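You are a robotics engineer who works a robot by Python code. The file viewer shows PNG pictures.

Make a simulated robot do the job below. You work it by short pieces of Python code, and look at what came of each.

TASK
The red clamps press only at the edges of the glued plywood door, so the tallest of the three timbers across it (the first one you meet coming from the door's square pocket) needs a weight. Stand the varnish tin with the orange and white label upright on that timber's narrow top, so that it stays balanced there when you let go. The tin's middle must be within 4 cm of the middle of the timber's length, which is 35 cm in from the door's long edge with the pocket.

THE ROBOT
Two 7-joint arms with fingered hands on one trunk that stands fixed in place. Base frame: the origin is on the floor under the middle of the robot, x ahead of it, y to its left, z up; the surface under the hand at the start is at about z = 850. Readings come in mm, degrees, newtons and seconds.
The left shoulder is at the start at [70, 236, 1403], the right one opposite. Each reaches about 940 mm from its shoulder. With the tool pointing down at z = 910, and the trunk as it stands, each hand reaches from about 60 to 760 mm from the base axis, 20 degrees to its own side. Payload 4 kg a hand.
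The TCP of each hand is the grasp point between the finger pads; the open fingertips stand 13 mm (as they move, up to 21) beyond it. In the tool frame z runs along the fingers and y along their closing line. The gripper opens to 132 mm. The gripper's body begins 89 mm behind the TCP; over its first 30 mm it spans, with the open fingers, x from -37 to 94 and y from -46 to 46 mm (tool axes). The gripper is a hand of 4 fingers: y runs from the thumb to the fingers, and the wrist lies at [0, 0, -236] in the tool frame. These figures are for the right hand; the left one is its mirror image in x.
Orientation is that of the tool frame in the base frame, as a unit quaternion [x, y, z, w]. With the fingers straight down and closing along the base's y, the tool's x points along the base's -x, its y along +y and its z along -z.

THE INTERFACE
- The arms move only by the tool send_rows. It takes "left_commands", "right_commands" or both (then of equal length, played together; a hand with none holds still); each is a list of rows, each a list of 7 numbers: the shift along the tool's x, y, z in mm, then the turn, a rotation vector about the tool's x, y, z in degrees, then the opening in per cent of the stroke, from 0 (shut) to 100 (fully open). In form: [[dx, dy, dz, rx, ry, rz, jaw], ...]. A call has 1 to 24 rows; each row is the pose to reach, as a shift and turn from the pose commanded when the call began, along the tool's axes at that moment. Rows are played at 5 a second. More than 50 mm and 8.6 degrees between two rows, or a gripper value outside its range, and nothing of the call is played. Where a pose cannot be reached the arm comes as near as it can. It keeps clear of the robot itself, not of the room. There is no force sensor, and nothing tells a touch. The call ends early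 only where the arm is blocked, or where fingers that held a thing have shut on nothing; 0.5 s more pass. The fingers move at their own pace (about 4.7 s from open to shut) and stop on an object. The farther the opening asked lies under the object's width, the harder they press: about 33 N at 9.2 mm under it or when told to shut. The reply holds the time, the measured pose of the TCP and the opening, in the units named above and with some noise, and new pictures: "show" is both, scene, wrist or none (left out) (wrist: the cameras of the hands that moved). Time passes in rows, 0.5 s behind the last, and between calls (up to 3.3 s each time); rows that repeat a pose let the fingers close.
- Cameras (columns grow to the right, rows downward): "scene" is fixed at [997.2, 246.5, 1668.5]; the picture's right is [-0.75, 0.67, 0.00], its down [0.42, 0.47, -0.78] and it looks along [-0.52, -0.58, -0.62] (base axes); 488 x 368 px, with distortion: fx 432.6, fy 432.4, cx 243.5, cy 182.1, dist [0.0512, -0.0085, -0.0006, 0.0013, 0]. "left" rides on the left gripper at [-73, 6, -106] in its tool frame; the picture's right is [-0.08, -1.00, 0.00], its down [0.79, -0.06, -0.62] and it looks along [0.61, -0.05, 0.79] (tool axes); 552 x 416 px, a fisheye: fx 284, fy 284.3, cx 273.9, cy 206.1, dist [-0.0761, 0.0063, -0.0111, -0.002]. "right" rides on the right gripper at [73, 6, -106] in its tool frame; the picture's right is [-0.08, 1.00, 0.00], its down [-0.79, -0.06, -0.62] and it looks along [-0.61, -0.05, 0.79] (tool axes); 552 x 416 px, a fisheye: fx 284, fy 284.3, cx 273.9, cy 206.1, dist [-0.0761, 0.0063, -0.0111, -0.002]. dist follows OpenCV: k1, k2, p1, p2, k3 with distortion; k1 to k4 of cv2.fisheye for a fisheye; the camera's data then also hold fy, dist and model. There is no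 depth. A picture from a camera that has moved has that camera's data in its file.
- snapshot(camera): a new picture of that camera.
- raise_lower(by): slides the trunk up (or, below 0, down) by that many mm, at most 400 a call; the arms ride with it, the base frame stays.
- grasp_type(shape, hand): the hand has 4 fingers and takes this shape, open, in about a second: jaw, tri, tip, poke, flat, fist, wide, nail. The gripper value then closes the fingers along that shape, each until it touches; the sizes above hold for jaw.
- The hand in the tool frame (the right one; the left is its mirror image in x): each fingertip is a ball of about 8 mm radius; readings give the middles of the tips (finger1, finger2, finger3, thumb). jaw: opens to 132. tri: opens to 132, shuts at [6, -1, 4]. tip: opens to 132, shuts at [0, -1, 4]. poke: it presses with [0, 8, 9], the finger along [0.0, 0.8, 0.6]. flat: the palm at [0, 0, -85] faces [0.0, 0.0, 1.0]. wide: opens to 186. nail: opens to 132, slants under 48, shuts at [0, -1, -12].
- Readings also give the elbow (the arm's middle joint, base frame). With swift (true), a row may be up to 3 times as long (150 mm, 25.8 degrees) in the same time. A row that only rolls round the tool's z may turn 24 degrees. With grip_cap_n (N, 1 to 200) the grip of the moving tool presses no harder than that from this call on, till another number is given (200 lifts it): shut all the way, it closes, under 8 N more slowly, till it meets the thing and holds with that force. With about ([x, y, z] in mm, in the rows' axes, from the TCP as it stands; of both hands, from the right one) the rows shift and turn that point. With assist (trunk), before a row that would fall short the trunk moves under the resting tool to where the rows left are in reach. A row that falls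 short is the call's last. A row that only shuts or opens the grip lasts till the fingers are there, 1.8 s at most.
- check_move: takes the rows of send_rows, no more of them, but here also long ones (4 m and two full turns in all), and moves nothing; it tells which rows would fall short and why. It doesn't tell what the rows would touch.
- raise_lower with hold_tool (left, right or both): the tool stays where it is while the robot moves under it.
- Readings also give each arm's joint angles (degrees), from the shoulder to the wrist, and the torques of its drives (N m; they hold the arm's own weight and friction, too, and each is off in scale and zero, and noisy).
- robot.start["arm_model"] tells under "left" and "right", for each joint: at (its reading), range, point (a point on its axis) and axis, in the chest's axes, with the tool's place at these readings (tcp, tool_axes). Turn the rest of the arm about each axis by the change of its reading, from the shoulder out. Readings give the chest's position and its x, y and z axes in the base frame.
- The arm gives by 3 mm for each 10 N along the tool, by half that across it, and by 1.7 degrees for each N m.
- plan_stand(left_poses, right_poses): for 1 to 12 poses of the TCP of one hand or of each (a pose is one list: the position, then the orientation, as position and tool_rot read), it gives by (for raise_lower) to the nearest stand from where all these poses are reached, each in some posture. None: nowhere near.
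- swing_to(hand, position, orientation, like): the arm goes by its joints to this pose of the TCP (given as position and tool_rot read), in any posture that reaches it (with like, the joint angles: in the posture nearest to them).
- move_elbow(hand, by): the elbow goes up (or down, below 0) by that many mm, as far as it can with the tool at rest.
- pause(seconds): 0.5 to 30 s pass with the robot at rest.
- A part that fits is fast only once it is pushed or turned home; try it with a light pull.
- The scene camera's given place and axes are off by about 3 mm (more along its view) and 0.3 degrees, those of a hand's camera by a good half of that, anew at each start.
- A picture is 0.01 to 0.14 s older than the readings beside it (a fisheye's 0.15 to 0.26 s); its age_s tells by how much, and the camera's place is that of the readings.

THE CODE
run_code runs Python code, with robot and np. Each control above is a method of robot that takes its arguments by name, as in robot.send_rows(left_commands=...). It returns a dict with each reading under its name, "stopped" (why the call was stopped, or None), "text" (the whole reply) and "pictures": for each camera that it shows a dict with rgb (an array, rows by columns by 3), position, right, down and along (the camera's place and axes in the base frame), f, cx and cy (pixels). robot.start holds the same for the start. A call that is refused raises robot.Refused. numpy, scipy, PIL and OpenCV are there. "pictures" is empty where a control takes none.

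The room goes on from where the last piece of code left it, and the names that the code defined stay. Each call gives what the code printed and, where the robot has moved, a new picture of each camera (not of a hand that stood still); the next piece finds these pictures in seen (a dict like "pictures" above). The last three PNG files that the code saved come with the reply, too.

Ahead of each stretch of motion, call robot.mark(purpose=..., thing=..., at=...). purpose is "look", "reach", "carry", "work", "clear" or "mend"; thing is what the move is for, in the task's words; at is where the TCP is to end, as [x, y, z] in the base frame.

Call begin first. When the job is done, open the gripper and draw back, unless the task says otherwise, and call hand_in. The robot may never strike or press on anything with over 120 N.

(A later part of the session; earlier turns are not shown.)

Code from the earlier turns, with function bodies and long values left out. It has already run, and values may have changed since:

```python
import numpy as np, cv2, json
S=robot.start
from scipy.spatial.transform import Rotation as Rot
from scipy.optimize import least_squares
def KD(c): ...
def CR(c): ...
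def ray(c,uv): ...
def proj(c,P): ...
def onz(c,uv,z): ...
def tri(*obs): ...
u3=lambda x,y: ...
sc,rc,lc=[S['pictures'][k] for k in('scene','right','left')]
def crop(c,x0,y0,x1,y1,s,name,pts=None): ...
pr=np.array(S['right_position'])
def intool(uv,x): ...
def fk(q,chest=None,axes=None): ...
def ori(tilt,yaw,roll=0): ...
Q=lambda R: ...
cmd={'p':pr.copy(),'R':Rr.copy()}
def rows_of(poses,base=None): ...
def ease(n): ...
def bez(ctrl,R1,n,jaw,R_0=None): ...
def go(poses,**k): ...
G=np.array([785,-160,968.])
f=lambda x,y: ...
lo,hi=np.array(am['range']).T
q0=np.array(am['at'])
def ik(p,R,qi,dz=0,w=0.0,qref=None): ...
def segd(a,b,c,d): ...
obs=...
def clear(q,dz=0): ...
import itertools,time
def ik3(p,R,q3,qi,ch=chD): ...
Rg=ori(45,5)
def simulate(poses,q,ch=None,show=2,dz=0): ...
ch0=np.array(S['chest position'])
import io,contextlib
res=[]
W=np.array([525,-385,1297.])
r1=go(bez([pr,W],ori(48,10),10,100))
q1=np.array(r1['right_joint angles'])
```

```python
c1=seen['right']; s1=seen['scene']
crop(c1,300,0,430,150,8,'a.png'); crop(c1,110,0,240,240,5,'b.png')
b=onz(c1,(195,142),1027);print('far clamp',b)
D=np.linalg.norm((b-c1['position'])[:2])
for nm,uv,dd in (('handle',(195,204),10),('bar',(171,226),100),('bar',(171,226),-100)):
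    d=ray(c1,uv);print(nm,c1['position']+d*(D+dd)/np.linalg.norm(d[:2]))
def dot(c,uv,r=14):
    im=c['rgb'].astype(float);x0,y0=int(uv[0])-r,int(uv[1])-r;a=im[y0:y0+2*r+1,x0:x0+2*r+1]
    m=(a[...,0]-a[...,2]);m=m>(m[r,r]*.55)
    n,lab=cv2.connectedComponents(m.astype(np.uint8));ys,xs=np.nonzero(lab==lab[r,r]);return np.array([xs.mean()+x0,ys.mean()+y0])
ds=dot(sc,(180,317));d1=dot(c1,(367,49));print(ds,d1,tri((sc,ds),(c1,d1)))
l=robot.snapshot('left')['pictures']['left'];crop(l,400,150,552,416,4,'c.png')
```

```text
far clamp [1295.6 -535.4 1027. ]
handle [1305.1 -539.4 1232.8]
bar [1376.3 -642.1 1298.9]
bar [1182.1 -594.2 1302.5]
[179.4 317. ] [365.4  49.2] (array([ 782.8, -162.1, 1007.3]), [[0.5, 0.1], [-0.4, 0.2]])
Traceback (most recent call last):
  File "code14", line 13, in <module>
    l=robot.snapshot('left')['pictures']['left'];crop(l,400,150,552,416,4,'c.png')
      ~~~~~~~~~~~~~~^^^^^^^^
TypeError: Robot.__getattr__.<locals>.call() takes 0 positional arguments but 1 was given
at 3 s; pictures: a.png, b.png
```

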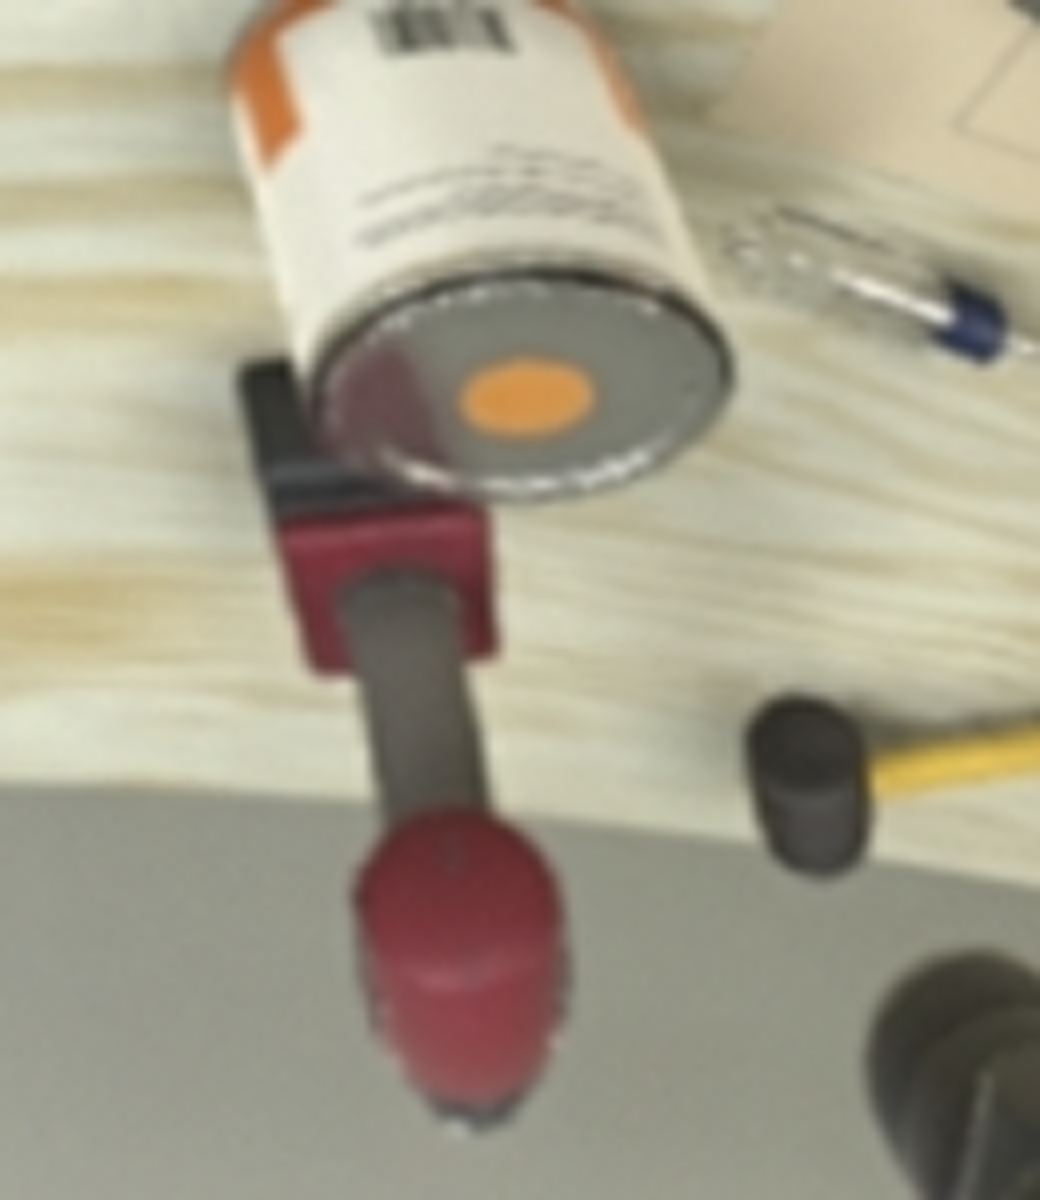

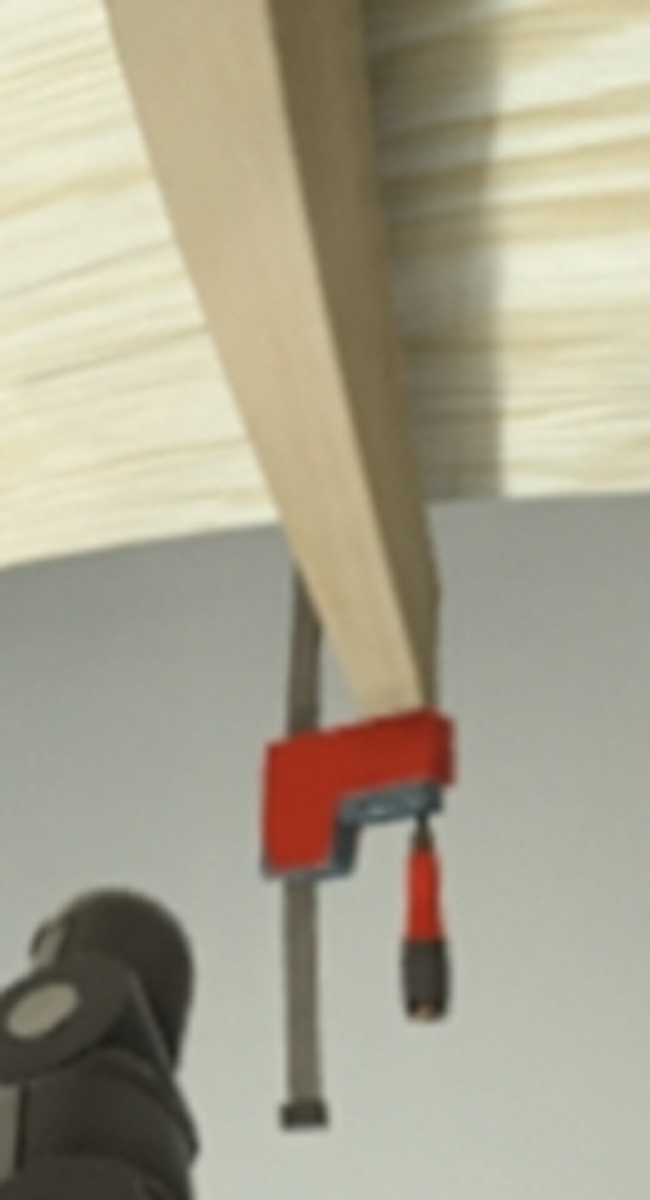

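```python
print('drill back',tri((sc,(110,341)),(c1,(357,112))))
obs['bar']=([250,-595,900],[250,-595,1292],18)
G=np.array([783,-162,970.])
res=[]
for dz in (0,50):
  ch=ch0+[0,0,dz]
  for yaw,up,q3 in itertools.product((5,15),(0,40,120,200),(-135,-120,-110)):
    R=ori(48,yaw);p=G-140*R[:,2]+[0,0,up]
    qm,e=ik3(p,R,q3,[110,45,q3,100,-50,-10,60],ch)
    qs=[q1+(qm-q1)*u for u in np.linspace(0,1,31)]
    cs=[clear(q,dz) for q in qs]; P=np.array([fk(q,ch)[0] for q in qs])
    c={k:min(a[k] for a in cs) for k in obs}
    print(dz,yaw,up,qm.round(0),c,round(np.linalg.norm(np.diff(P,axis=0),axis=1).sum()+up),round(P[:,2].min()-p[2]))
```

```text
drill back (array([ 907.8, -145.1, 1090.6]), [[0.5, 0.1], [-0.3, 0.2]])
0 5 0 [ 106.   33. -135.  106.  -27.  -38.   56.] {'handle': 52, 'bar': 8, 'lhand': 137, 'lthumb': 73} 433 -7
0 5 0 [  96.   40. -120.  105.  -32.  -41.   46.] {'handle': 48, 'bar': 6, 'lhand': 144, 'lthumb': 76} 383 -1
0 5 0 [  89.   43. -110.  105.  -35.  -43.   40.] {'handle': 42, 'bar': 3, 'lhand': 146, 'lthumb': 76} 374 0
0 5 40 [ 112.   33. -135.  108.  -31.  -36.   60.] {'handle': 65, 'bar': 14, 'lhand': 122, 'lthumb': 63} 461 -11
0 5 40 [ 102.   40. -120.  108.  -38.  -39.   51.] {'handle': 63, 'bar': 12, 'lhand': 125, 'lthumb': 67} 404 -3
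0 5 40 [  94.   43. -110.  108.  -42.  -41.   46.] {'handle': 59, 'bar': 9, 'lhand': 125, 'lthumb': 67} 392 0
0 5 120 [ 123.   33. -135.  112.  -38.  -28.   66.] {'handle': 89, 'bar': 25, 'lhand': 97, 'lthumb': 58} 529 -22
0 5 120 [ 113.   40. -120.  111.  -47.  -31.   59.] {'handle': 89, 'bar': 24, 'lhand': 100, 'lthumb': 78} 463 -12
0 5 120 [ 106.   43. -110.  111.  -52.  -34.   56.] {'handle': 87, 'bar': 21, 'lhand': 100, 'lthumb': 79} 443 -9
0 5 200 [ 134.   32. -135.  112.  -42.  -18.   69.] {'handle': 107, 'bar': 34, 'lhand': 86, 'lthumb': 49} 611 -40
0 5 200 [ 124.   39. -120.  111.  -53.  -22.   64.] {'handle': 107, 'bar': 35, 'lhand': 98, 'lthumb': 79} 541 -32
0 5 200 [ 117.   42. -110.  111.  -59.  -25.   61.] {'handle': 107, 'bar': 33, 'lhand': 98, 'lthumb': 92} 516 -31
0 15 0 [ 104.   42. -135.  105.  -16.  -30.   35.] {'handle': 50, 'bar': 13, 'lhand': 183, 'lthumb': 119} 399 -1
0 15 0 [  95.   47. -120.  105.  -22.  -32.   27.] {'handle': 46, 'bar': 10, 'lhand': 187, 'lthumb': 122} 363 0
0 15 0 [  87.   50. -110.  105.  -25.  -33.   23.] {'handle': 41, 'bar': 6, 'lhand': 187, 'lthumb': 122} 358 0
0 15 40 [ 110.   42. -135.  108.  -21.  -28.   38.] {'handle': 65, 'bar': 20, 'lhand': 166, 'lthumb': 111} 422 -3
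0 15 40 [ 100.   48. -120.  107.  -28.  -30.   32.] {'handle': 63, 'bar': 18, 'lhand': 169, 'lthumb': 115} 381 0
0 15 40 [  93.   51. -110.  107.  -31.  -31.   28.] {'handle': 59, 'bar': 14, 'lhand': 169, 'lthumb': 115} 374 0
0 15 120 [ 122.   43. -135.  111.  -29.  -22.   45.] {'handle': 92, 'bar': 33, 'lhand': 144, 'lthumb': 98} 482 -10
0 15 120 [ 112.   48. -120.  111.  -37.  -24.   40.] {'handle': 93, 'bar': 32, 'lhand': 149, 'lthumb': 117} 432 -4
0 15 120 [ 105.   51. -110.  110.  -42.  -26.   36.] {'handle': 91, 'bar': 29, 'lhand': 149, 'lthumb': 120} 418 -2
0 15 200 [ 133.   42. -135.  112.  -35.  -13.   50.] {'handle': 107, 'bar': 43, 'lhand': 121, 'lthumb': 79} 561 -27
0 15 200 [ 123.   47. -120.  111.  -45.  -16.   45.] {'handle': 107, 'bar': 43, 'lhand': 144, 'lthumb': 109} 505 -21
0 15 200 [ 116.   50. -110.  110.  -50.  -18.   43.] {'handle': 106, 'bar': 41, 'lhand': 146, 'lthumb': 124} 487 -19
50 5 0 [  98.   32. -135.  101.  -21.  -41.   50.] {'handle': 80, 'bar': 40, 'lhand': 142, 'lthumb': 73} 453 -4
50 5 0 [  88.   39. -120.  101.  -24.  -43.   39.] {'handle': 74, 'bar': 36, 'lhand': 146, 'lthumb': 76} 412 0
50 5 0 [  81.   42. -110.  101.  -26.  -45.   32.] {'handle': 67, 'bar': 32, 'lhand': 147, 'lthumb': 76} 408 0
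50 5 40 [ 104.   33. -135.  105.  -26.  -39.   55.] {'handle': 96, 'bar': 47, 'lhand': 122, 'lthumb': 63} 476 -6
50 5 40 [  94.   40. -120.  104.  -31.  -42.   45.] {'handle': 91, 'bar': 45, 'lhand': 125, 'lthumb': 67} 428 0
50 5 40 [  87.   43. -110.  104.  -33.  -44.   39.] {'handle': 86, 'bar': 40, 'lhand': 125, 'lthumb': 67} 420 0
50 5 120 [ 116.   33. -135.  110.  -34.  -33.   62.] {'handle': 123, 'bar': 61, 'lhand': 97, 'lthumb': 61} 535 -14
50 5 120 [ 106.   40. -120.  109.  -42.  -36.   55.] {'handle': 122, 'bar': 60, 'lhand': 100, 'lthumb': 79} 474 -5
50 5 120 [  99.   43. -110.  109.  -46.  -39.   50.] {'handle': 119, 'bar': 56, 'lhand': 100, 'lthumb': 79} 458 -2
50 5 200 [ 127.   33. -135.  112.  -40.  -24.   67.] {'handle': 139, 'bar': 73, 'lhand': 86, 'lthumb': 48} 608 -28
50 5 200 [ 117.   39. -120.  111.  -50.  -28.   61.] {'handle': 137, 'bar': 73, 'lhand': 98, 'lthumb': 80} 540 -19
50 5 200 [ 110.   42. -110.  111.  -55.  -31.   58.] {'handle': 137, 'bar': 70, 'lhand': 98, 'lthumb': 93} 518 -15
50 15 0 [  97.   40. -135.  100.  -10.  -31.   31.] {'handle': 76, 'bar': 45, 'lhand': 182, 'lthumb': 119} 425 0
50 15 0 [  87.   46. -120.  100.  -15.  -32.   22.] {'handle': 70, 'bar': 41, 'lhand': 187, 'lthumb': 122} 397 0
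50 15 0 [  81.   48. -110.  100.  -18.  -33.   17.] {'handle': 64, 'bar': 35, 'lhand': 187, 'lthumb': 122} 395 0
50 15 40 [ 103.   41. -135.  104.  -15.  -30.   34.] {'handle': 93, 'bar': 54, 'lhand': 165, 'lthumb': 111} 443 -1
50 15 40 [  93.   47. -120.  104.  -21.  -32.   26.] {'handle': 89, 'bar': 50, 'lhand': 169, 'lthumb': 115} 410 0
50 15 40 [  86.   50. -110.  104.  -24.  -33.   22.] {'handle': 84, 'bar': 45, 'lhand': 169, 'lthumb': 115} 405 0
50 15 120 [ 115.   43. -135.  109.  -24.  -26.   41.] {'handle': 124, 'bar': 70, 'lhand': 143, 'lthumb': 100} 492 -5
50 15 120 [ 105.   48. -120.  109.  -31.  -28.   35.] {'handle': 123, 'bar': 68, 'lhand': 149, 'lthumb': 119} 448 0
50 15 120 [  98.   51. -110.  109.  -36.  -30.   31.] {'handle': 121, 'bar': 63, 'lhand': 149, 'lthumb': 120} 438 0
50 15 200 [ 126.   43. -135.  112.  -32.  -19.   47.] {'handle': 138, 'bar': 82, 'lhand': 116, 'lthumb': 83} 559 -15
50 15 200 [ 116.   48. -120.  111.  -40.  -22.   42.] {'handle': 137, 'bar': 81, 'lhand': 145, 'lthumb': 113} 507 -8
50 15 200 [ 109.   51. -110.  111.  -45.  -23.   39.] {'handle': 136, 'bar': 79, 'lhand': 146, 'lthumb': 127} 491 -6
at 3 s; pictures: none, as the robot has not moved
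```

```python
Rg=ori(48,12); pre=G-140*Rg[:,2]+[0,0,35]
qm,e=ik3(pre,Rg,-125,[100,45,-125,100,-30,-30,40],ch0+[0,0,50]);print(qm,e,pre)
robot.mark(purpose='reach',thing='varnish tin with the orange and white label',at=pre.tolist())
r=robot.raise_lower(by=50);print(r['stopped'],r['right_position'],r['chest position'],r['right_joint angles'])
if r['chest position'][2]>1445:
    r2=robot.swing_to(hand='right',position=pre.tolist(),orientation=Q(Rg),like=qm.tolist());print(r2['text'])
    cmd['p'],cmd['R']=pre.copy(),Rg.copy()
```

```text
[  96.1   43.5 -125.   104.1  -20.5  -34.9   33.1] 5.159971303768874e-13 [ 681.2 -183.6 1098.7]
None [526.8, -383.9, 1347.6] [5.0, -1.2, 1451.6] [30.0, 105.8, -15.1, 132.9, -50.2, -3.9, 32.8]
t: 8.0
left_position: [485.0, 14.5, 1330.9]
left_tool_rot: [0.001, 1.0, 0.001, -0.001]
left_gripper_width: 131.8
left_shape: jaw
left_fingertips: [[-22.8, 74.6, 4.4], [-0.2, 74.0, 5.5], [22.8, 73.8, 5.1], [-0.1, -75.8, 3.6]]
left_joint angles: [129.0, 12.0, -106.6, 97.9, -77.1, 36.5, -95.5]
left_joint torques: [17.65, 4.69, 8.69, -4.99, 0.11, 0.12, 0.21]
left_elbow: [345.2, 276.6, 1661.9]
right_position: [682.7, -183.0, 1098.5]
right_tool_rot: [-0.094, 0.909, 0.045, 0.403]
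right_gripper_width: 131.8
right_shape: jaw
right_fingertips: [[23.0, 74.2, 4.6], [0.4, 73.6, 5.1], [-23.2, 74.1, 5.0], [-0.4, -74.8, 3.9]]
right_joint angles: [94.6, 44.9, -122.4, 105.2, -21.5, -35.7, 31.9]
right_joint torques: [15.43, -0.66, 8.84, -0.62, 0.81, -0.52, 0.03]
right_elbow: [337.5, -461.8, 1457.2]
trunk travel left (down, up): [-932.0, 8.0]
chest position: [5.7, -0.4, 1453.2]
chest axes: [[1.0, 0.0, -0.0039], [0.0, 1.0, 0.0009], [0.0038, -0.0009, 1.0]]
at 8 s; pictures: scene, right, left
```

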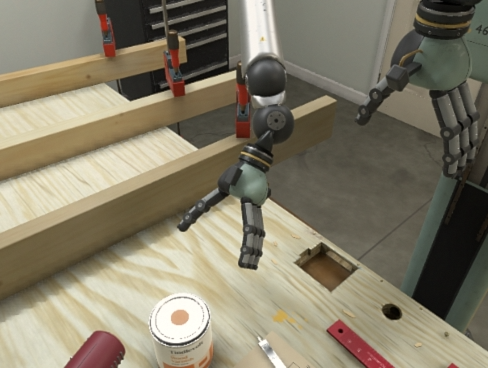

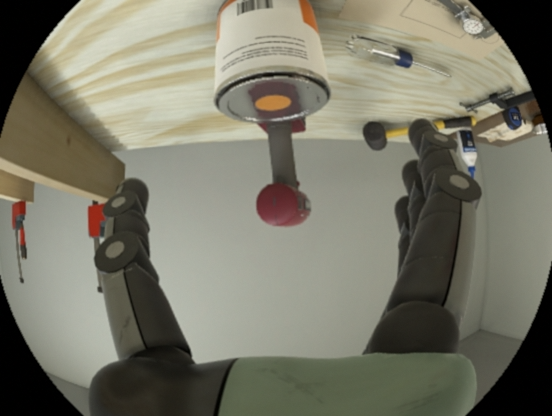

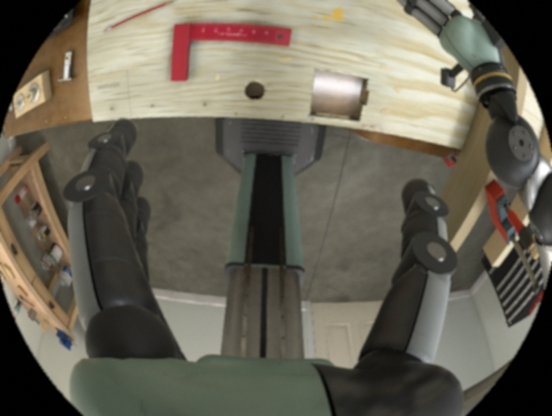

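```python
c2=seen['right'];s2=seen['scene']
d2=dot(c2,(272,103),22);T,err=tri((sc,ds),(c1,d1),(c2,d2));print(d2,T,err, tri((c1,d1),(c2,d2)),tri((sc,ds),(c2,d2)))
def circ(c,r,z,n=60): a=np.linspace(0,2*np.pi,n);return np.c_[c[0]+r*np.cos(a),c[1]+r*np.sin(a),np.full(n,z)]
crop(c2,195,0,350,135,8,'a.png',proj(c2,np.r_[circ(T,54,T[2]),circ(T,54,889)]))
from scipy.ndimage import map_coordinates,gaussian_filter1d
def edge(c,P,dirn,w=5):
    out=[];g=c['rgb'].astype(float)
    for p in P:
        a=proj(c,p);t=proj(c,p+dirn)-a;t/=np.linalg.norm(t);n=np.array([-t[1],t[0]])
        if not(w+3<a[0]<g.shape[1]-w-3 and 4<a[1]<g.shape[0]-w-3): continue
        s=np.arange(-w,w+.01,.1);pr_=0
        for k in range(-3,4):
            xy=a+s[:,None]*n+k*t;pr_=pr_+np.stack([map_coordinates(g[...,ch],[xy[:,1],xy[:,0]],order=1) for ch in range(3)],1)
        d=np.linalg.norm(gaussian_filter1d(pr_,7,axis=0,order=1,mode='nearest'),axis=1);out.append(a+s[np.argmax(d)]*n)
    return np.array(out)
def line(par,side,z,xs):
    yc,sl,wd=par[:3];return np.c_[xs,yc+sl*(xs-697)+side*wd/2,np.full(len(xs),z)]
par=[-523.5,-.061,45.5,1027,889]
dn=np.array([10,-.6,0])
E=[(rc,1,3,edge(rc,line(par,1,1027,np.linspace(420,1150,25)),dn,3)),(rc,-1,3,edge(rc,line(par,-1,1027,np.linspace(420,1150,25)),dn,3)),
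   (c1,1,3,edge(c1,line(par,1,1027,np.linspace(640,1200,25)),dn,3)),(c1,-1,3,edge(c1,line(par,-1,1027,np.linspace(640,1000,25)),dn,3)),(c1,1,4,edge(c1,line(par,1,889,np.linspace(780,1200,15)),dn,3)),
   (sc,1,3,edge(sc,line(par,1,1025,np.linspace(420,950,25)),dn,4)),(sc,-1,3,edge(sc,line(par,-1,1025,np.linspace(470,930,25)),dn,4))]
def resid(par,E):
    o=[]
    for c,side,zi,uv in E:
        L=line(par,side,par[zi],np.array([300,1200.]));n=np.cross(L[0]-c['position'],L[1]-c['position']);n/=np.linalg.norm(n);o.append(ray(c,uv)@n*c['f'])
    return o
for nm,sub in (('all',E),('hand',E[:5]),('rc+sc',E[:2]+E[5:])):
    s=least_squares(lambda p:np.concatenate(resid(p,sub)),par,loss='soft_l1',f_scale=.4,x_scale=[1,.002,1,1,1]);print(nm,s.x,round(s.x[1],4),[(round(r.mean(),1),round(r.std(),1)) for r in resid(s.x,E)])
```

```text
[272.8 102.3] [ 783.  -161.5 1007.7] [[0.6, 0.2], [-0.1, 0.4], [-0.9, -0.4]] (array([ 782.4, -161.2, 1007.8]), [[0.2, 0.3], [-0.4, -0.6]]) (array([ 783.4, -161.3, 1008.3]), [[0.4, 0.2], [-0.7, 0.4]])
all [-523.2   -0.1   45.4 1027.8  897.2] -0.0569 [(np.float64(0.3), np.float64(0.5)), (np.float64(0.4), np.float64(0.2)), (np.float64(-0.2), np.float64(0.3)), (np.float64(-0.6), np.float64(0.2)), (np.float64(-0.1), np.float64(0.6)), (np.float64(0.1), np.float64(0.2)), (np.float64(0.2), np.float64(0.1))]
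hand [-524.4   -0.1   46.3 1020.9  889.7] -0.0597 [(np.float64(-0.0), np.float64(0.3)), (np.float64(0.0), np.float64(0.3)), (np.float64(0.1), np.float64(0.0)), (np.float64(-0.1), np.float64(0.1)), (np.float64(-0.1), np.float64(0.6)), (np.float64(2.1), np.float64(0.2)), (np.float64(2.0), np.float64(0.2))]
rc+sc [-523.8   -0.1   45.8 1027.8  889. ] -0.0584 [(np.float64(0.1), np.float64(0.4)), (np.float64(-0.0), np.float64(0.2)), (np.float64(-0.6), np.float64(0.3)), (np.float64(-1.1), np.float64(0.2)), (np.float64(0.2), np.float64(0.6)), (np.float64(-0.0), np.float64(0.2)), (np.float64(0.0), np.float64(0.2))]
at 8 s; pictures: a.png
```

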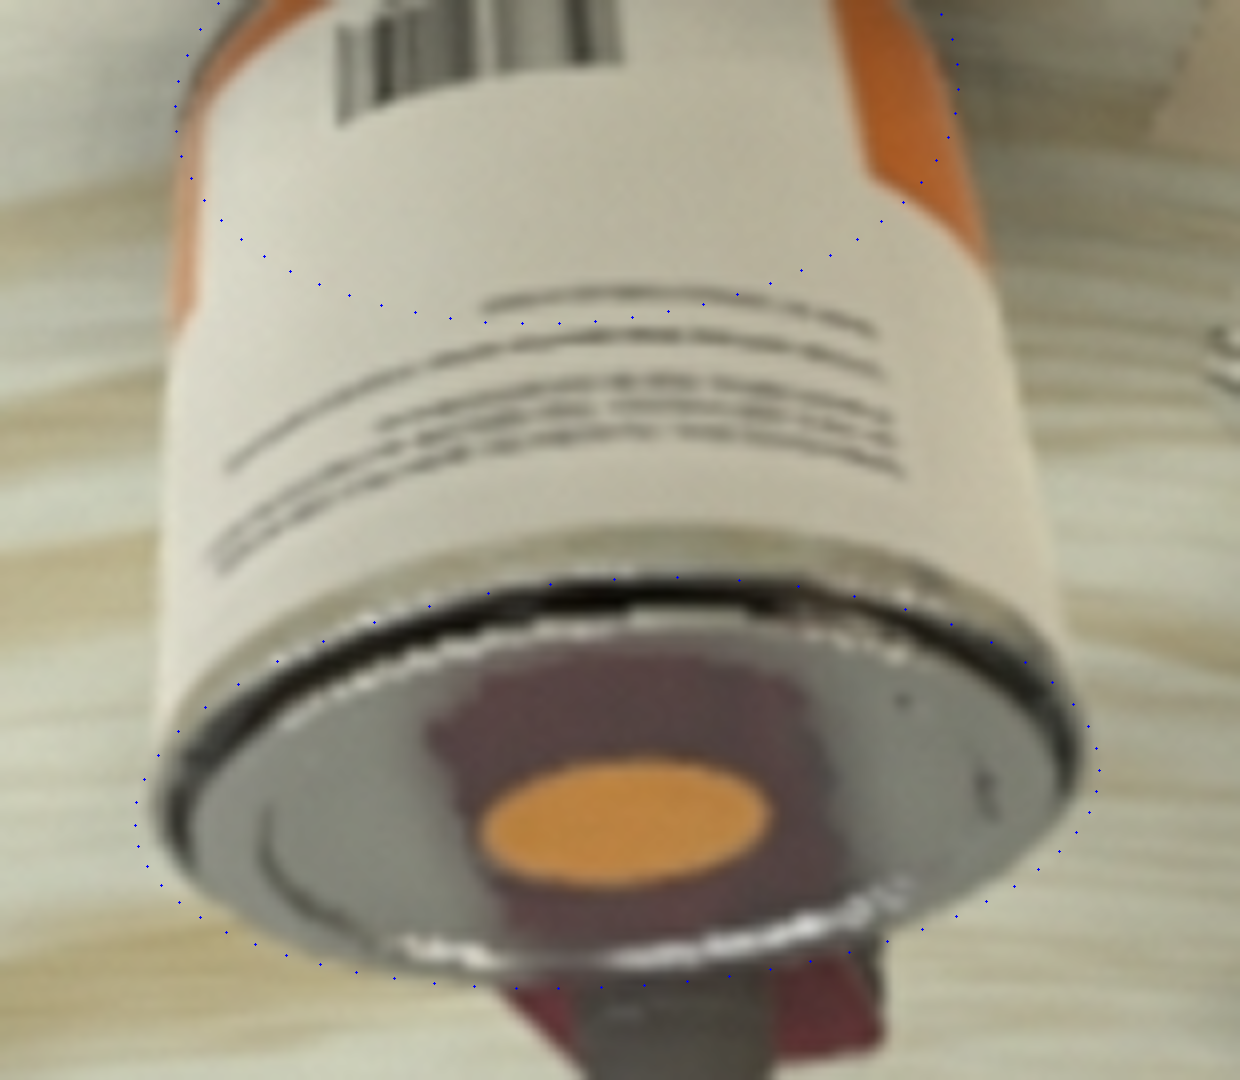

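```python
T=np.array([783,-161.2,1007.5])
h=np.array([np.cos(np.radians(12)),np.sin(np.radians(12)),0])
G=T-[0,0,36]-1.5*h+1.0*Rg[:,1]
path=bez([cmd['p'],G-80*Rg[:,2],G],Rg,10,100)
ck=robot.check_move(right_commands=rows_of(path))['text'];print(ck)
simulate(path,r2['right_joint angles'],ch0+[0,0,50],show=5,dz=50)
if ck.startswith('every'):
    robot.mark(purpose='reach',thing='varnish tin with the orange and white label',at=G.tolist())
    r3=go(path)
```

```text
every row is in reach
right fingertips at the last pose, as now bent (base frame): [[754.0, -91.0, 951.0], [770.0, -87.0, 968.0], [785.0, -84.0, 985.0], [800.0, -233.0, 969.0]]
4 [ 727. -172. 1030.] [  86.   35. -124.   87.  -13.  -30.   28.] [ 367. -414. 1414.] {'handle': 129, 'bar': 171, 'lhand': 189, 'lthumb': 124}
9 [ 781. -161.  972.] [  77.   24. -123.   65.   -9.  -21.   28.] [ 387. -353. 1364.] {'handle': 131, 'bar': 210, 'lhand': 205, 'lthumb': 143}
stopped None cmd [ 781.3 -160.5  971.5]
t: 10.3
right_position: [780.5, -159.8, 973.1]
right_tool_rot: [-0.095, 0.908, 0.041, 0.405]
right_gripper_width: 131.8
right_shape: jaw
right_fingertips: [[23.0, 74.2, 4.6], [0.4, 73.6, 5.1], [-23.2, 74.1, 5.0], [-0.4, -74.8, 3.9]]
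right_joint angles: [77.6, 25.1, -122.5, 66.6, -9.2, -22.3, 26.8]
right_joint torques: [19.13, 0.6, 7.3, -1.83, 0.94, -0.39, 0.04]
right_elbow: [387.4, -356.0, 1367.7]
right joints allow a turn about the tool's z of: [280.0, -220.0]
trunk travel left (down, up): [-932.0, 8.0]
chest position: [5.5, -0.2, 1452.5]
chest axes: [[1.0, 0.0, -0.0041], [0.0, 1.0, 0.0007], [0.0041, -0.0007, 1.0]]
at 10 s; pictures: scene, right
```

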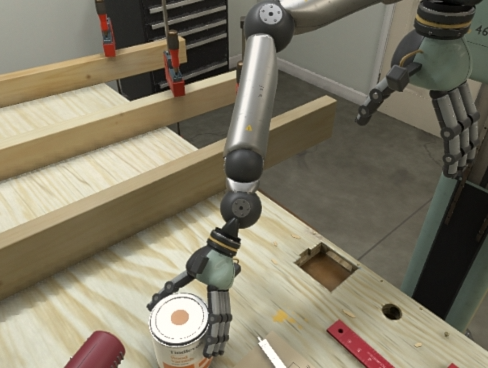

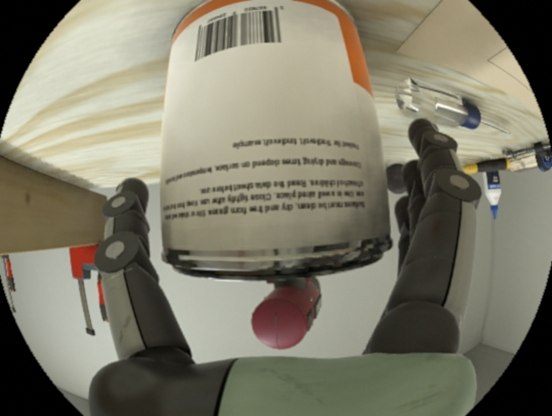

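```python
c3=seen['right'];s3=seen['scene']
robot.mark(purpose='reach',thing='varnish tin with the orange and white label',at=G.tolist())
r4=go([(G,Rg,0)])
```

```text
stopped None cmd [ 781.3 -160.5  971.5]
t: 13.1
right_position: [780.3, -159.3, 973.0]
right_tool_rot: [-0.094, 0.909, 0.041, 0.403]
right_gripper_width: 93.8
right_shape: jaw
right_fingertips: [[22.8, 54.4, 4.8], [0.0, 57.8, 4.9], [-24.0, 55.7, 5.3], [0.4, -58.9, 4.3]]
right_joint angles: [77.6, 25.0, -122.5, 66.6, -9.3, -22.3, 26.9]
right_joint torques: [19.13, 2.83, 6.98, -4.3, 0.8, -0.83, 0.01]
right_elbow: [384.6, -356.0, 1364.5]
right joints allow a turn about the tool's z of: [280.0, -220.0]
trunk travel left (down, up): [-932.0, 8.0]
chest position: [5.4, 0.1, 1452.5]
chest axes: [[1.0, 0.0, -0.004], [0.0, 1.0, 0.0004], [0.004, -0.0004, 1.0]]
at 13 s; pictures: scene, right
```

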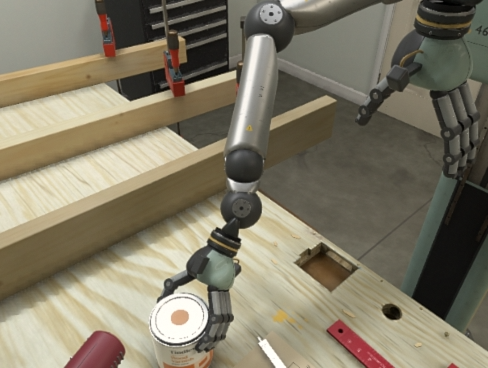

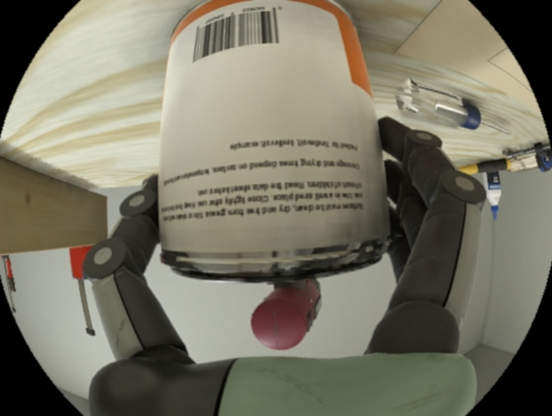

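```python
c4=seen['right'];s4=seen['scene']
L1=G+[-8,-4,75]
robot.mark(purpose='carry',thing='varnish tin with the orange and white label',at=L1.tolist())
r5=go(bez([G,G+[0,0,40],L1],Rg,7,0))
```

```text
stopped None cmd [ 773.3 -164.5 1046.5]
t: 15.8
right_position: [772.9, -164.7, 1046.5]
right_tool_rot: [-0.095, 0.909, 0.042, 0.403]
right_gripper_width: 93.6
right_shape: jaw
right_fingertips: [[22.8, 54.4, 4.8], [0.0, 57.8, 4.9], [-24.0, 55.7, 5.3], [0.4, -58.9, 4.3]]
right_joint angles: [86.3, 31.5, -120.4, 79.8, -17.1, -25.5, 29.1]
right_joint torques: [25.37, 0.79, 13.01, -3.02, 2.2, -1.48, 0.1]
right_elbow: [379.0, -396.2, 1416.3]
right joints allow a turn about the tool's z of: [280.0, -220.0]
trunk travel left (down, up): [-932.0, 8.0]
chest position: [8.1, -1.4, 1451.9]
chest axes: [[1.0, 0.0, -0.0055], [0.0, 1.0, 0.001], [0.0055, -0.001, 1.0]]
at 16 s; pictures: scene, right
```

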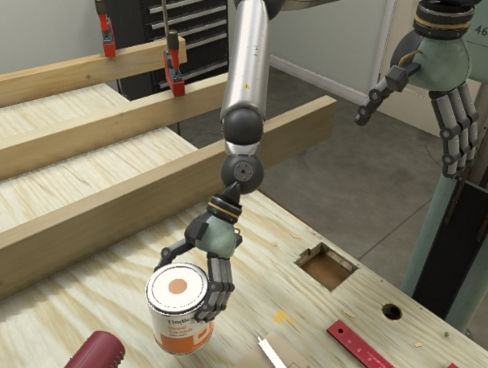

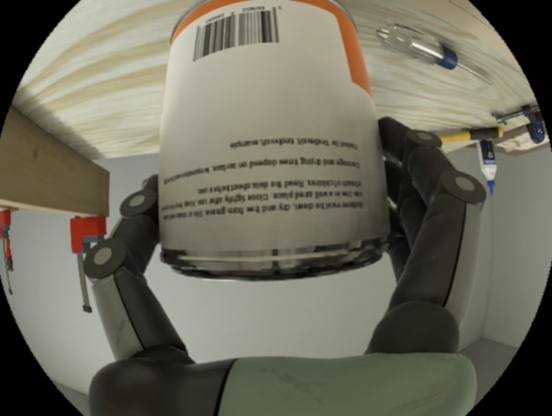

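```python
c5=seen['right'];s5=seen['scene']
Rm=lambda r:Rot.from_quat(r['right_tool_rot']).as_matrix()
off=Rg.T@(np.array([783.2,-161.8,1007.5])-np.array(r4['right_position']));print('lid in tool',off)
print('lid pred px',proj(s5,np.array(r5['right_position'])+Rg@off),'seen',dot(s5,(177,286)),' before',proj(s4,np.array(r4['right_position'])+Rg@off),dot(s4,(180,317)))
Rp=ori(48,-28)
tgt=np.array([696,-523.7,1027+118.5])
H=tgt-Rp@off+[0,0,28]
path=bez([L1,L1+[-12,-8,130],H+[10,70,75],H],Rp,18,0)
ck=robot.check_move(right_commands=rows_of(path+[(H-[0,0,36],Rp,0)]))['text'];print(ck)
simulate(path+[(H-[0,0,36],Rp,0)],r5['right_joint angles'],ch0+[0,0,50],show=2,dz=50)
```

```text
lid in tool [-27.2  -3.  -21.4]
lid pred px [177.5 286.5] seen [177.3 286. ]  before [179.7 317.2] [179.2 317. ]
every row is in reach
right fingertips at the last pose, as now bent (base frame): [[710.0, -467.0, 1083.0], [726.0, -470.0, 1100.0], [738.0, -480.0, 1117.0], [670.0, -573.0, 1100.0]]
1 [ 772. -166. 1058.] [  87.   31. -120.   79.  -19.  -26.   30.] [ 380. -392. 1420.] {'handle': 147, 'bar': 196, 'lhand': 173, 'lthumb': 125}
3 [ 767. -178. 1088.] [  90.   34. -118.   84.  -24.  -29.   34.] [ 375. -404. 1437.] {'handle': 156, 'bar': 194, 'lhand': 163, 'lthumb': 117}
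5 [ 757. -214. 1126.] [  94.   38. -116.   89.  -32.  -32.   40.] [ 360. -429. 1458.] {'handle': 164, 'bar': 184, 'lhand': 164, 'lthumb': 125}
7 [ 742. -279. 1159.] [  98.   46. -115.   95.  -38.  -33.   44.] [ 332. -465. 1475.] {'handle': 170, 'bar': 163, 'lhand': 192, 'lthumb': 163}
9 [ 725. -361. 1176.] [ 101.   54. -115.   97.  -41.  -33.   45.] [ 295. -501. 1481.] {'handle': 162, 'bar': 140, 'lhand': 245, 'lthumb': 218}
11 [ 710. -436. 1174.] [ 101.   61. -116.   96.  -41.  -33.   44.] [ 264. -524. 1478.] {'handle': 147, 'bar': 123, 'lhand': 299, 'lthumb': 270}
13 [ 701. -488. 1161.] [ 100.   63. -118.   93.  -39.  -33.   44.] [ 251. -533. 1471.] {'handle': 132, 'bar': 114, 'lhand': 335, 'lthumb': 303}
15 [ 696. -513. 1145.] [  99.   64. -118.   91.  -38.  -34.   45.] [ 250. -534. 1465.] {'handle': 120, 'bar': 108, 'lhand': 353, 'lthumb': 317}
17 [ 695. -520. 1139.] [  98.   63. -118.   90.  -37.  -34.   45.] [ 251. -534. 1463.] {'handle': 116, 'bar': 106, 'lhand': 358, 'lthumb': 320}
18 [ 695. -520. 1103.] [  94.   62. -120.   88.  -32.  -34.   45.] [ 259. -528. 1450.] {'handle': 94, 'bar': 96, 'lhand': 364, 'lthumb': 320}
at 16 s; pictures: scene
```

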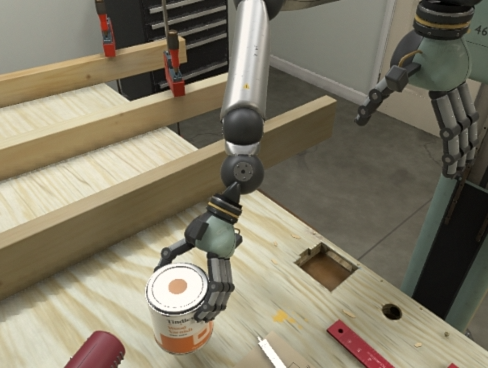

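```python
robot.mark(purpose='carry',thing='varnish tin with the orange and white label',at=H.tolist())
r6=go(path)
```

```text
stopped None cmd [ 695.4 -519.9 1139. ]
t: 19.9
right_position: [695.4, -520.0, 1138.3]
right_tool_rot: [0.22, 0.887, -0.098, 0.395]
right_gripper_width: 93.5
right_shape: jaw
right_fingertips: [[22.8, 54.4, 4.8], [-0.2, 58.0, 4.8], [-24.0, 55.7, 5.3], [0.4, -58.9, 4.3]]
right_joint angles: [99.8, 64.1, -120.1, 91.9, -37.3, -34.9, 46.1]
right_joint torques: [19.17, -2.92, 13.58, -3.37, 1.62, -2.07, 0.04]
right_elbow: [244.6, -534.9, 1467.7]
right joints allow a turn about the tool's z of: [140.0, -230.0]
trunk travel left (down, up): [-932.0, 8.0]
chest position: [6.6, -4.1, 1451.2]
chest axes: [[1.0, 0.0, -0.0048], [0.0, 1.0, 0.0026], [0.0048, -0.0026, 1.0]]
at 20 s; pictures: scene, right
```

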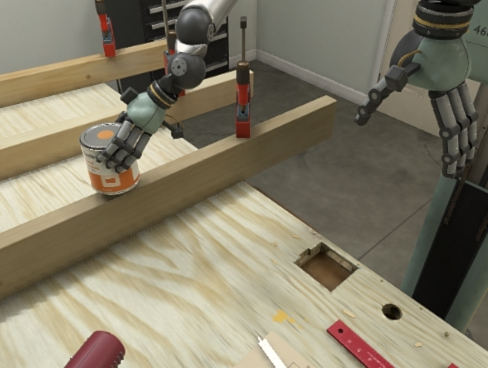

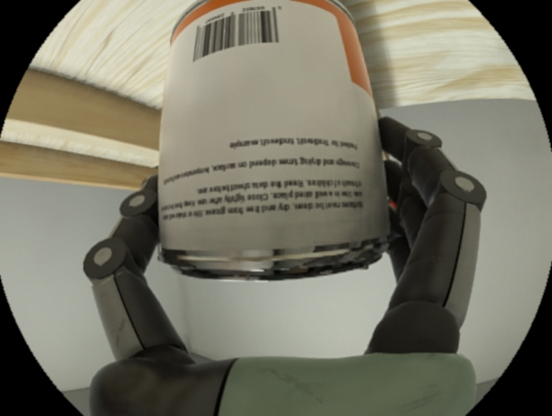

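```python
c6=seen['right'];s6=seen['scene']
lid=np.array(r6['right_position'])+Rp@off;print(lid,proj(s6,lid),dot(s6,(104,134),9))
par=[-523.8,-.0584,45.8,1027.8,889]
xs=np.linspace(560,860,40)
crop(s6,60,105,180,225,10,'a.png',proj(s6,np.r_[circ(lid,52.3,lid[2]),circ(lid,52,lid[2]-118.5),line(par,1,1027.8,xs),line(par,-1,1027.8,xs)]))
lid5=np.array(r5['right_position'])+Rg@off
crop(s5,130,250,250,368,9,'b.png',proj(s5,np.r_[circ(lid5,52.3,lid5[2]),circ(lid5,52,lid5[2]-118.5)]))
xs=np.linspace(560,1400,60)
crop(c5,0,60,170,260,6,'c.png',proj(c5,np.r_[line(par,1,1027.8,xs),line(par,-1,1027.8,xs),line(par,1,889,xs)]))
for nm,c in (('c2',c2),('c3',c3),('c4',c4),('c5',c5)):
    for side,zi in ((1,3),(-1,3),(1,4)):
        if side==-1 and c['position'][2]<1030: continue
        uv=edge(c,line(par,side,par[zi],np.linspace(930,1150,15)),dn,3)
        if len(uv)<3: continue
        d=ray(c,uv);o=c['position'];t=(par[0]+par[1]*(o[0]-697)+side*par[2]/2-o[1])/(d[:,1]-par[1]*d[:,0]);z=o[2]+t*d[:,2]
        print(nm,side,zi,np.median(z).round(1),z.std().round(1))
```

```text
[ 696.  -523.8 1172.8] [107. 136.] [105.  134.3]
c2 1 3 1024.1 0.1
c2 -1 3 1025.2 0.2
c2 1 4 891.6 0.6
c3 1 3 1023.5 2.6
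c3 1 4 885.5 0.3
c4 1 3 1023.6 2.5
c4 1 4 885.9 0.4
c5 1 3 1027.1 2.2
c5 -1 3 1023.4 2.2
c5 1 4 887.7 0.3
at 20 s; pictures: a.png, b.png, c.png
```

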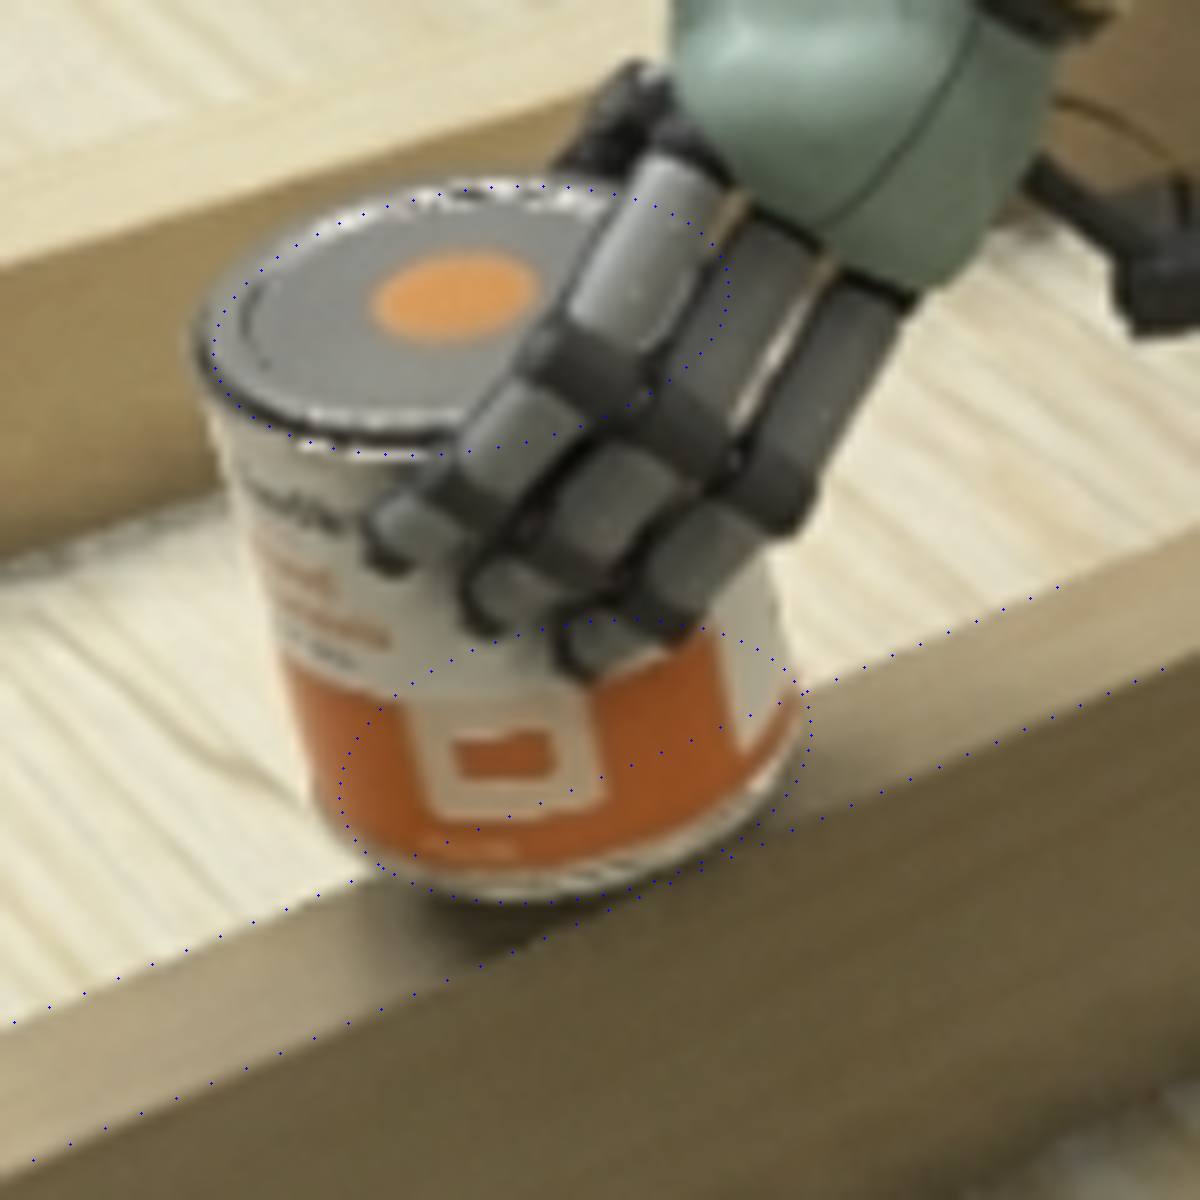

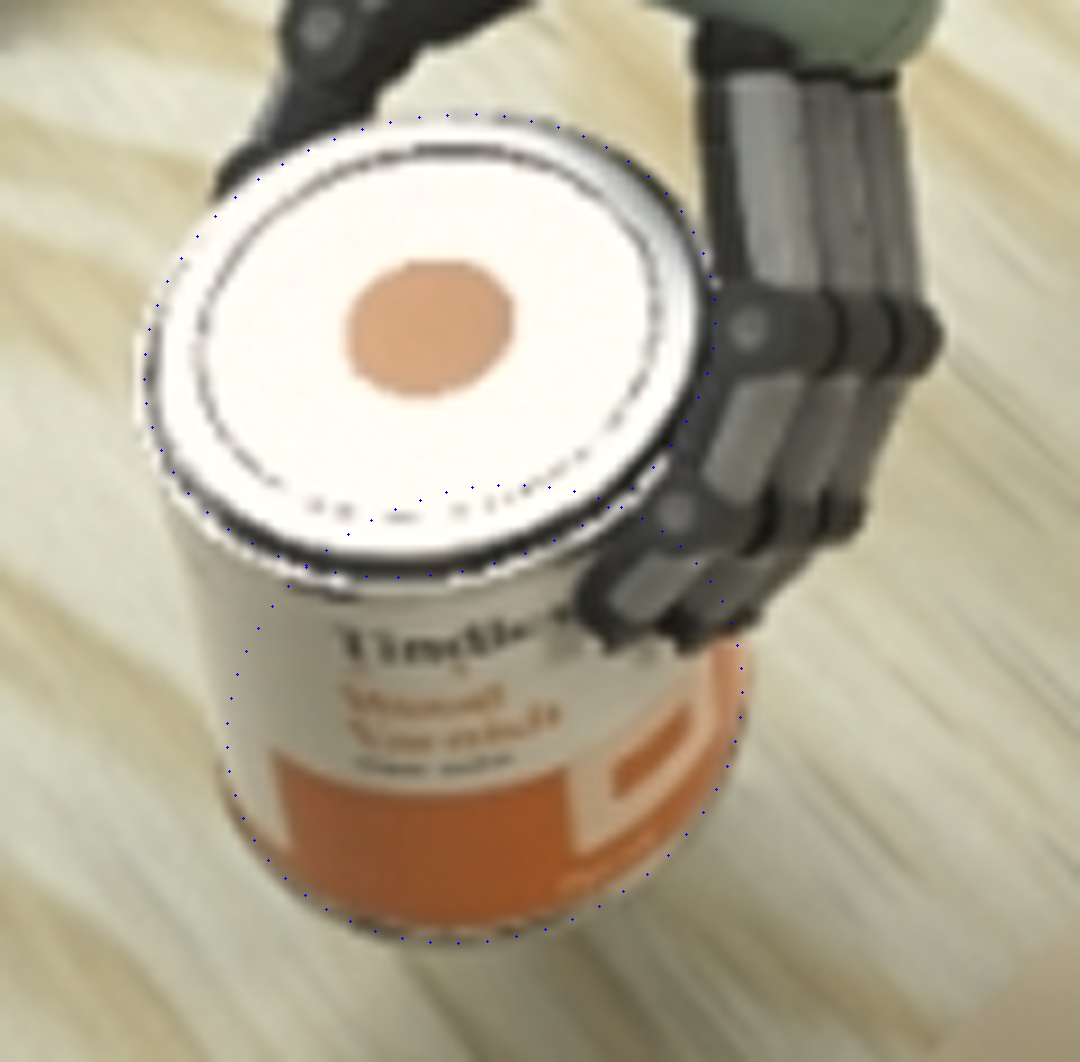

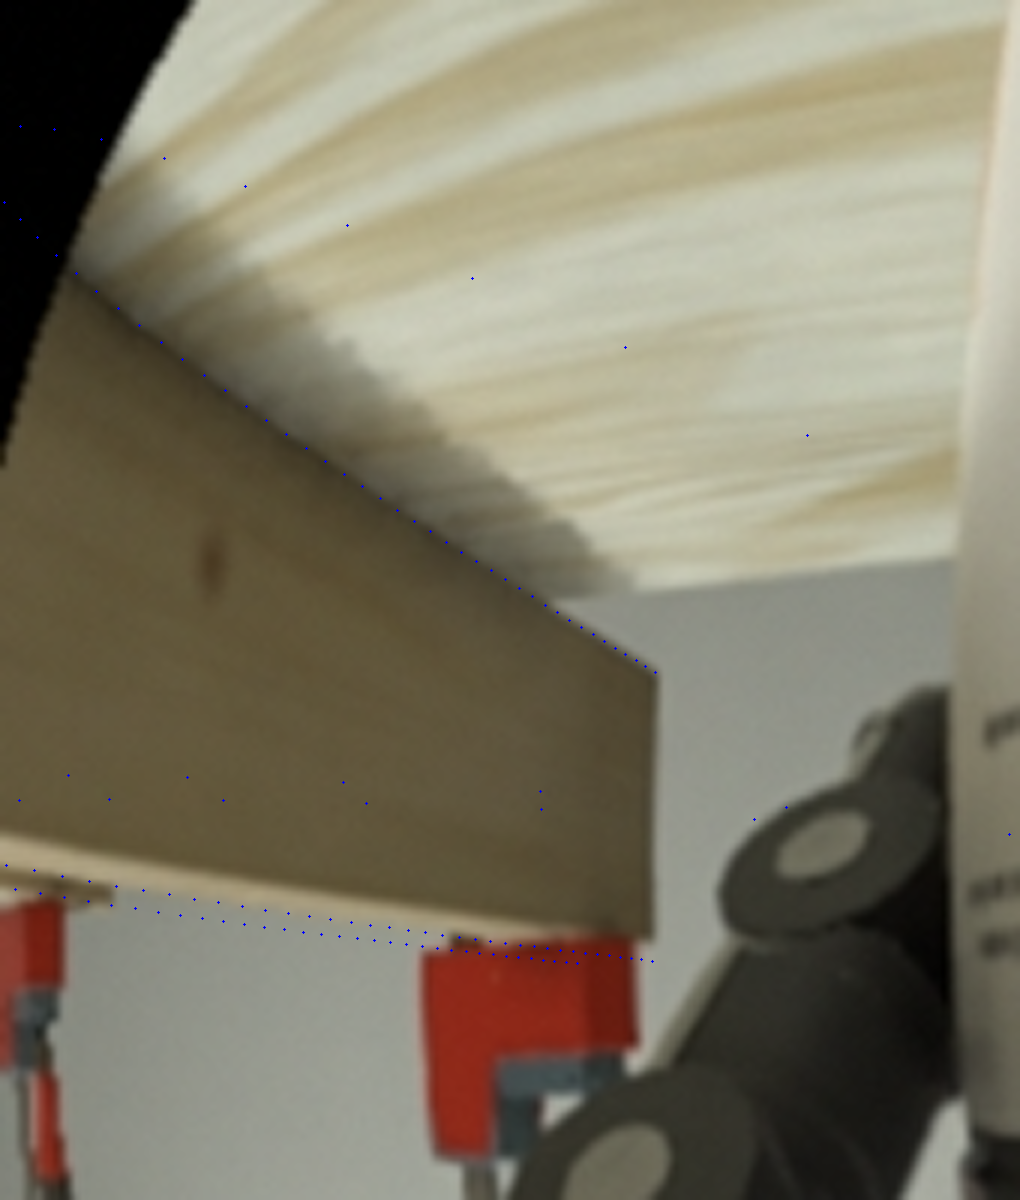

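```python
par=[-524.3,-.0595,46.3,1019.5,889]
E2=list(E[:5])
for nm,c in (('c2',c2),('c3',c3),('c4',c4),('c5',c5)):
    for side,zi in ((1,3),(1,4)):
        uv=edge(c,line(par,side,par[zi],np.linspace(940,1150,15)),dn,3)
        if len(uv)<3: continue
        d=ray(c,uv);o=c['position'];t=(par[0]+par[1]*(o[0]-697)+side*par[2]/2-o[1])/(d[:,1]-par[1]*d[:,0]);z=o[2]+t*d[:,2]
        print(nm,side,zi,np.median(z).round(1),z.std().round(1));E2.append((c,side,zi,uv))
s=least_squares(lambda p:np.concatenate(resid(p,E2)),par,loss='soft_l1',f_scale=.4,x_scale=[1,.002,1,1,1]);print(s.x,round(s.x[1],4),[float(round(r.mean(),1)) for r in resid(s.x,E2+E[5:])])
par=s.x
# scene camera: shift by its local offset at the lid, then check the timber's edges
s7=robot.snapshot(camera='scene')['pictures']['scene'];c7=robot.snapshot(camera='right')['pictures']['right']
sh=proj(s7,lid)-dot(s7,(104,134),10);print('scene offset',sh)
for c,side,zi,uv in E[5:]:
    P=onz(c,uv+sh,par[3]);print(side,np.polyval(np.polyfit(P[:,0],P[:,1],1),696))
xs=np.linspace(680,1400,80)
crop(c7,330,0,450,150,8,'a.png',proj(c7,np.r_[line(par,1,par[3],xs),line(par,-1,par[3],xs),line(par,1,par[4],xs)]))
f=lambda x,y:((x+.5)/6-.5,(y+.5)/6-.5+60)
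d=ray(c5,f(656,800));o=c5['position'];t=(par[0]+par[1]*(o[0]-697)+par[2]/2-o[1])/(d[1]-par[1]*d[0]);print('far end',o+t*d,'near end',onz(sc,[u3(1010,301)],1026))
```

```text
c2 1 3 1023.4 0.1
c2 1 4 891.1 0.5
c3 1 3 1017.8 0.4
c3 1 4 885.4 0.3
c4 1 3 1018.3 0.4
c4 1 4 885.7 0.3
c5 1 3 1020.4 0.4
c5 1 4 887.2 0.3
[-524.9   -0.1   46.3 1019.2  885.8] -0.0614 [-0.3, -0.1, -0.1, -0.0, -0.2, 1.8, 1.5, -0.7, -0.4, -0.4, -0.3, 0.6, 0.3, 2.5, 2.4]
scene offset [1.9 1.6]
1 -502.96816444200005
-1 -549.1746205730815
far end [1414.5 -545.8  949.3] near end [[ -23.2 -466.3 1026. ]]
at 20 s; pictures: a.png
```

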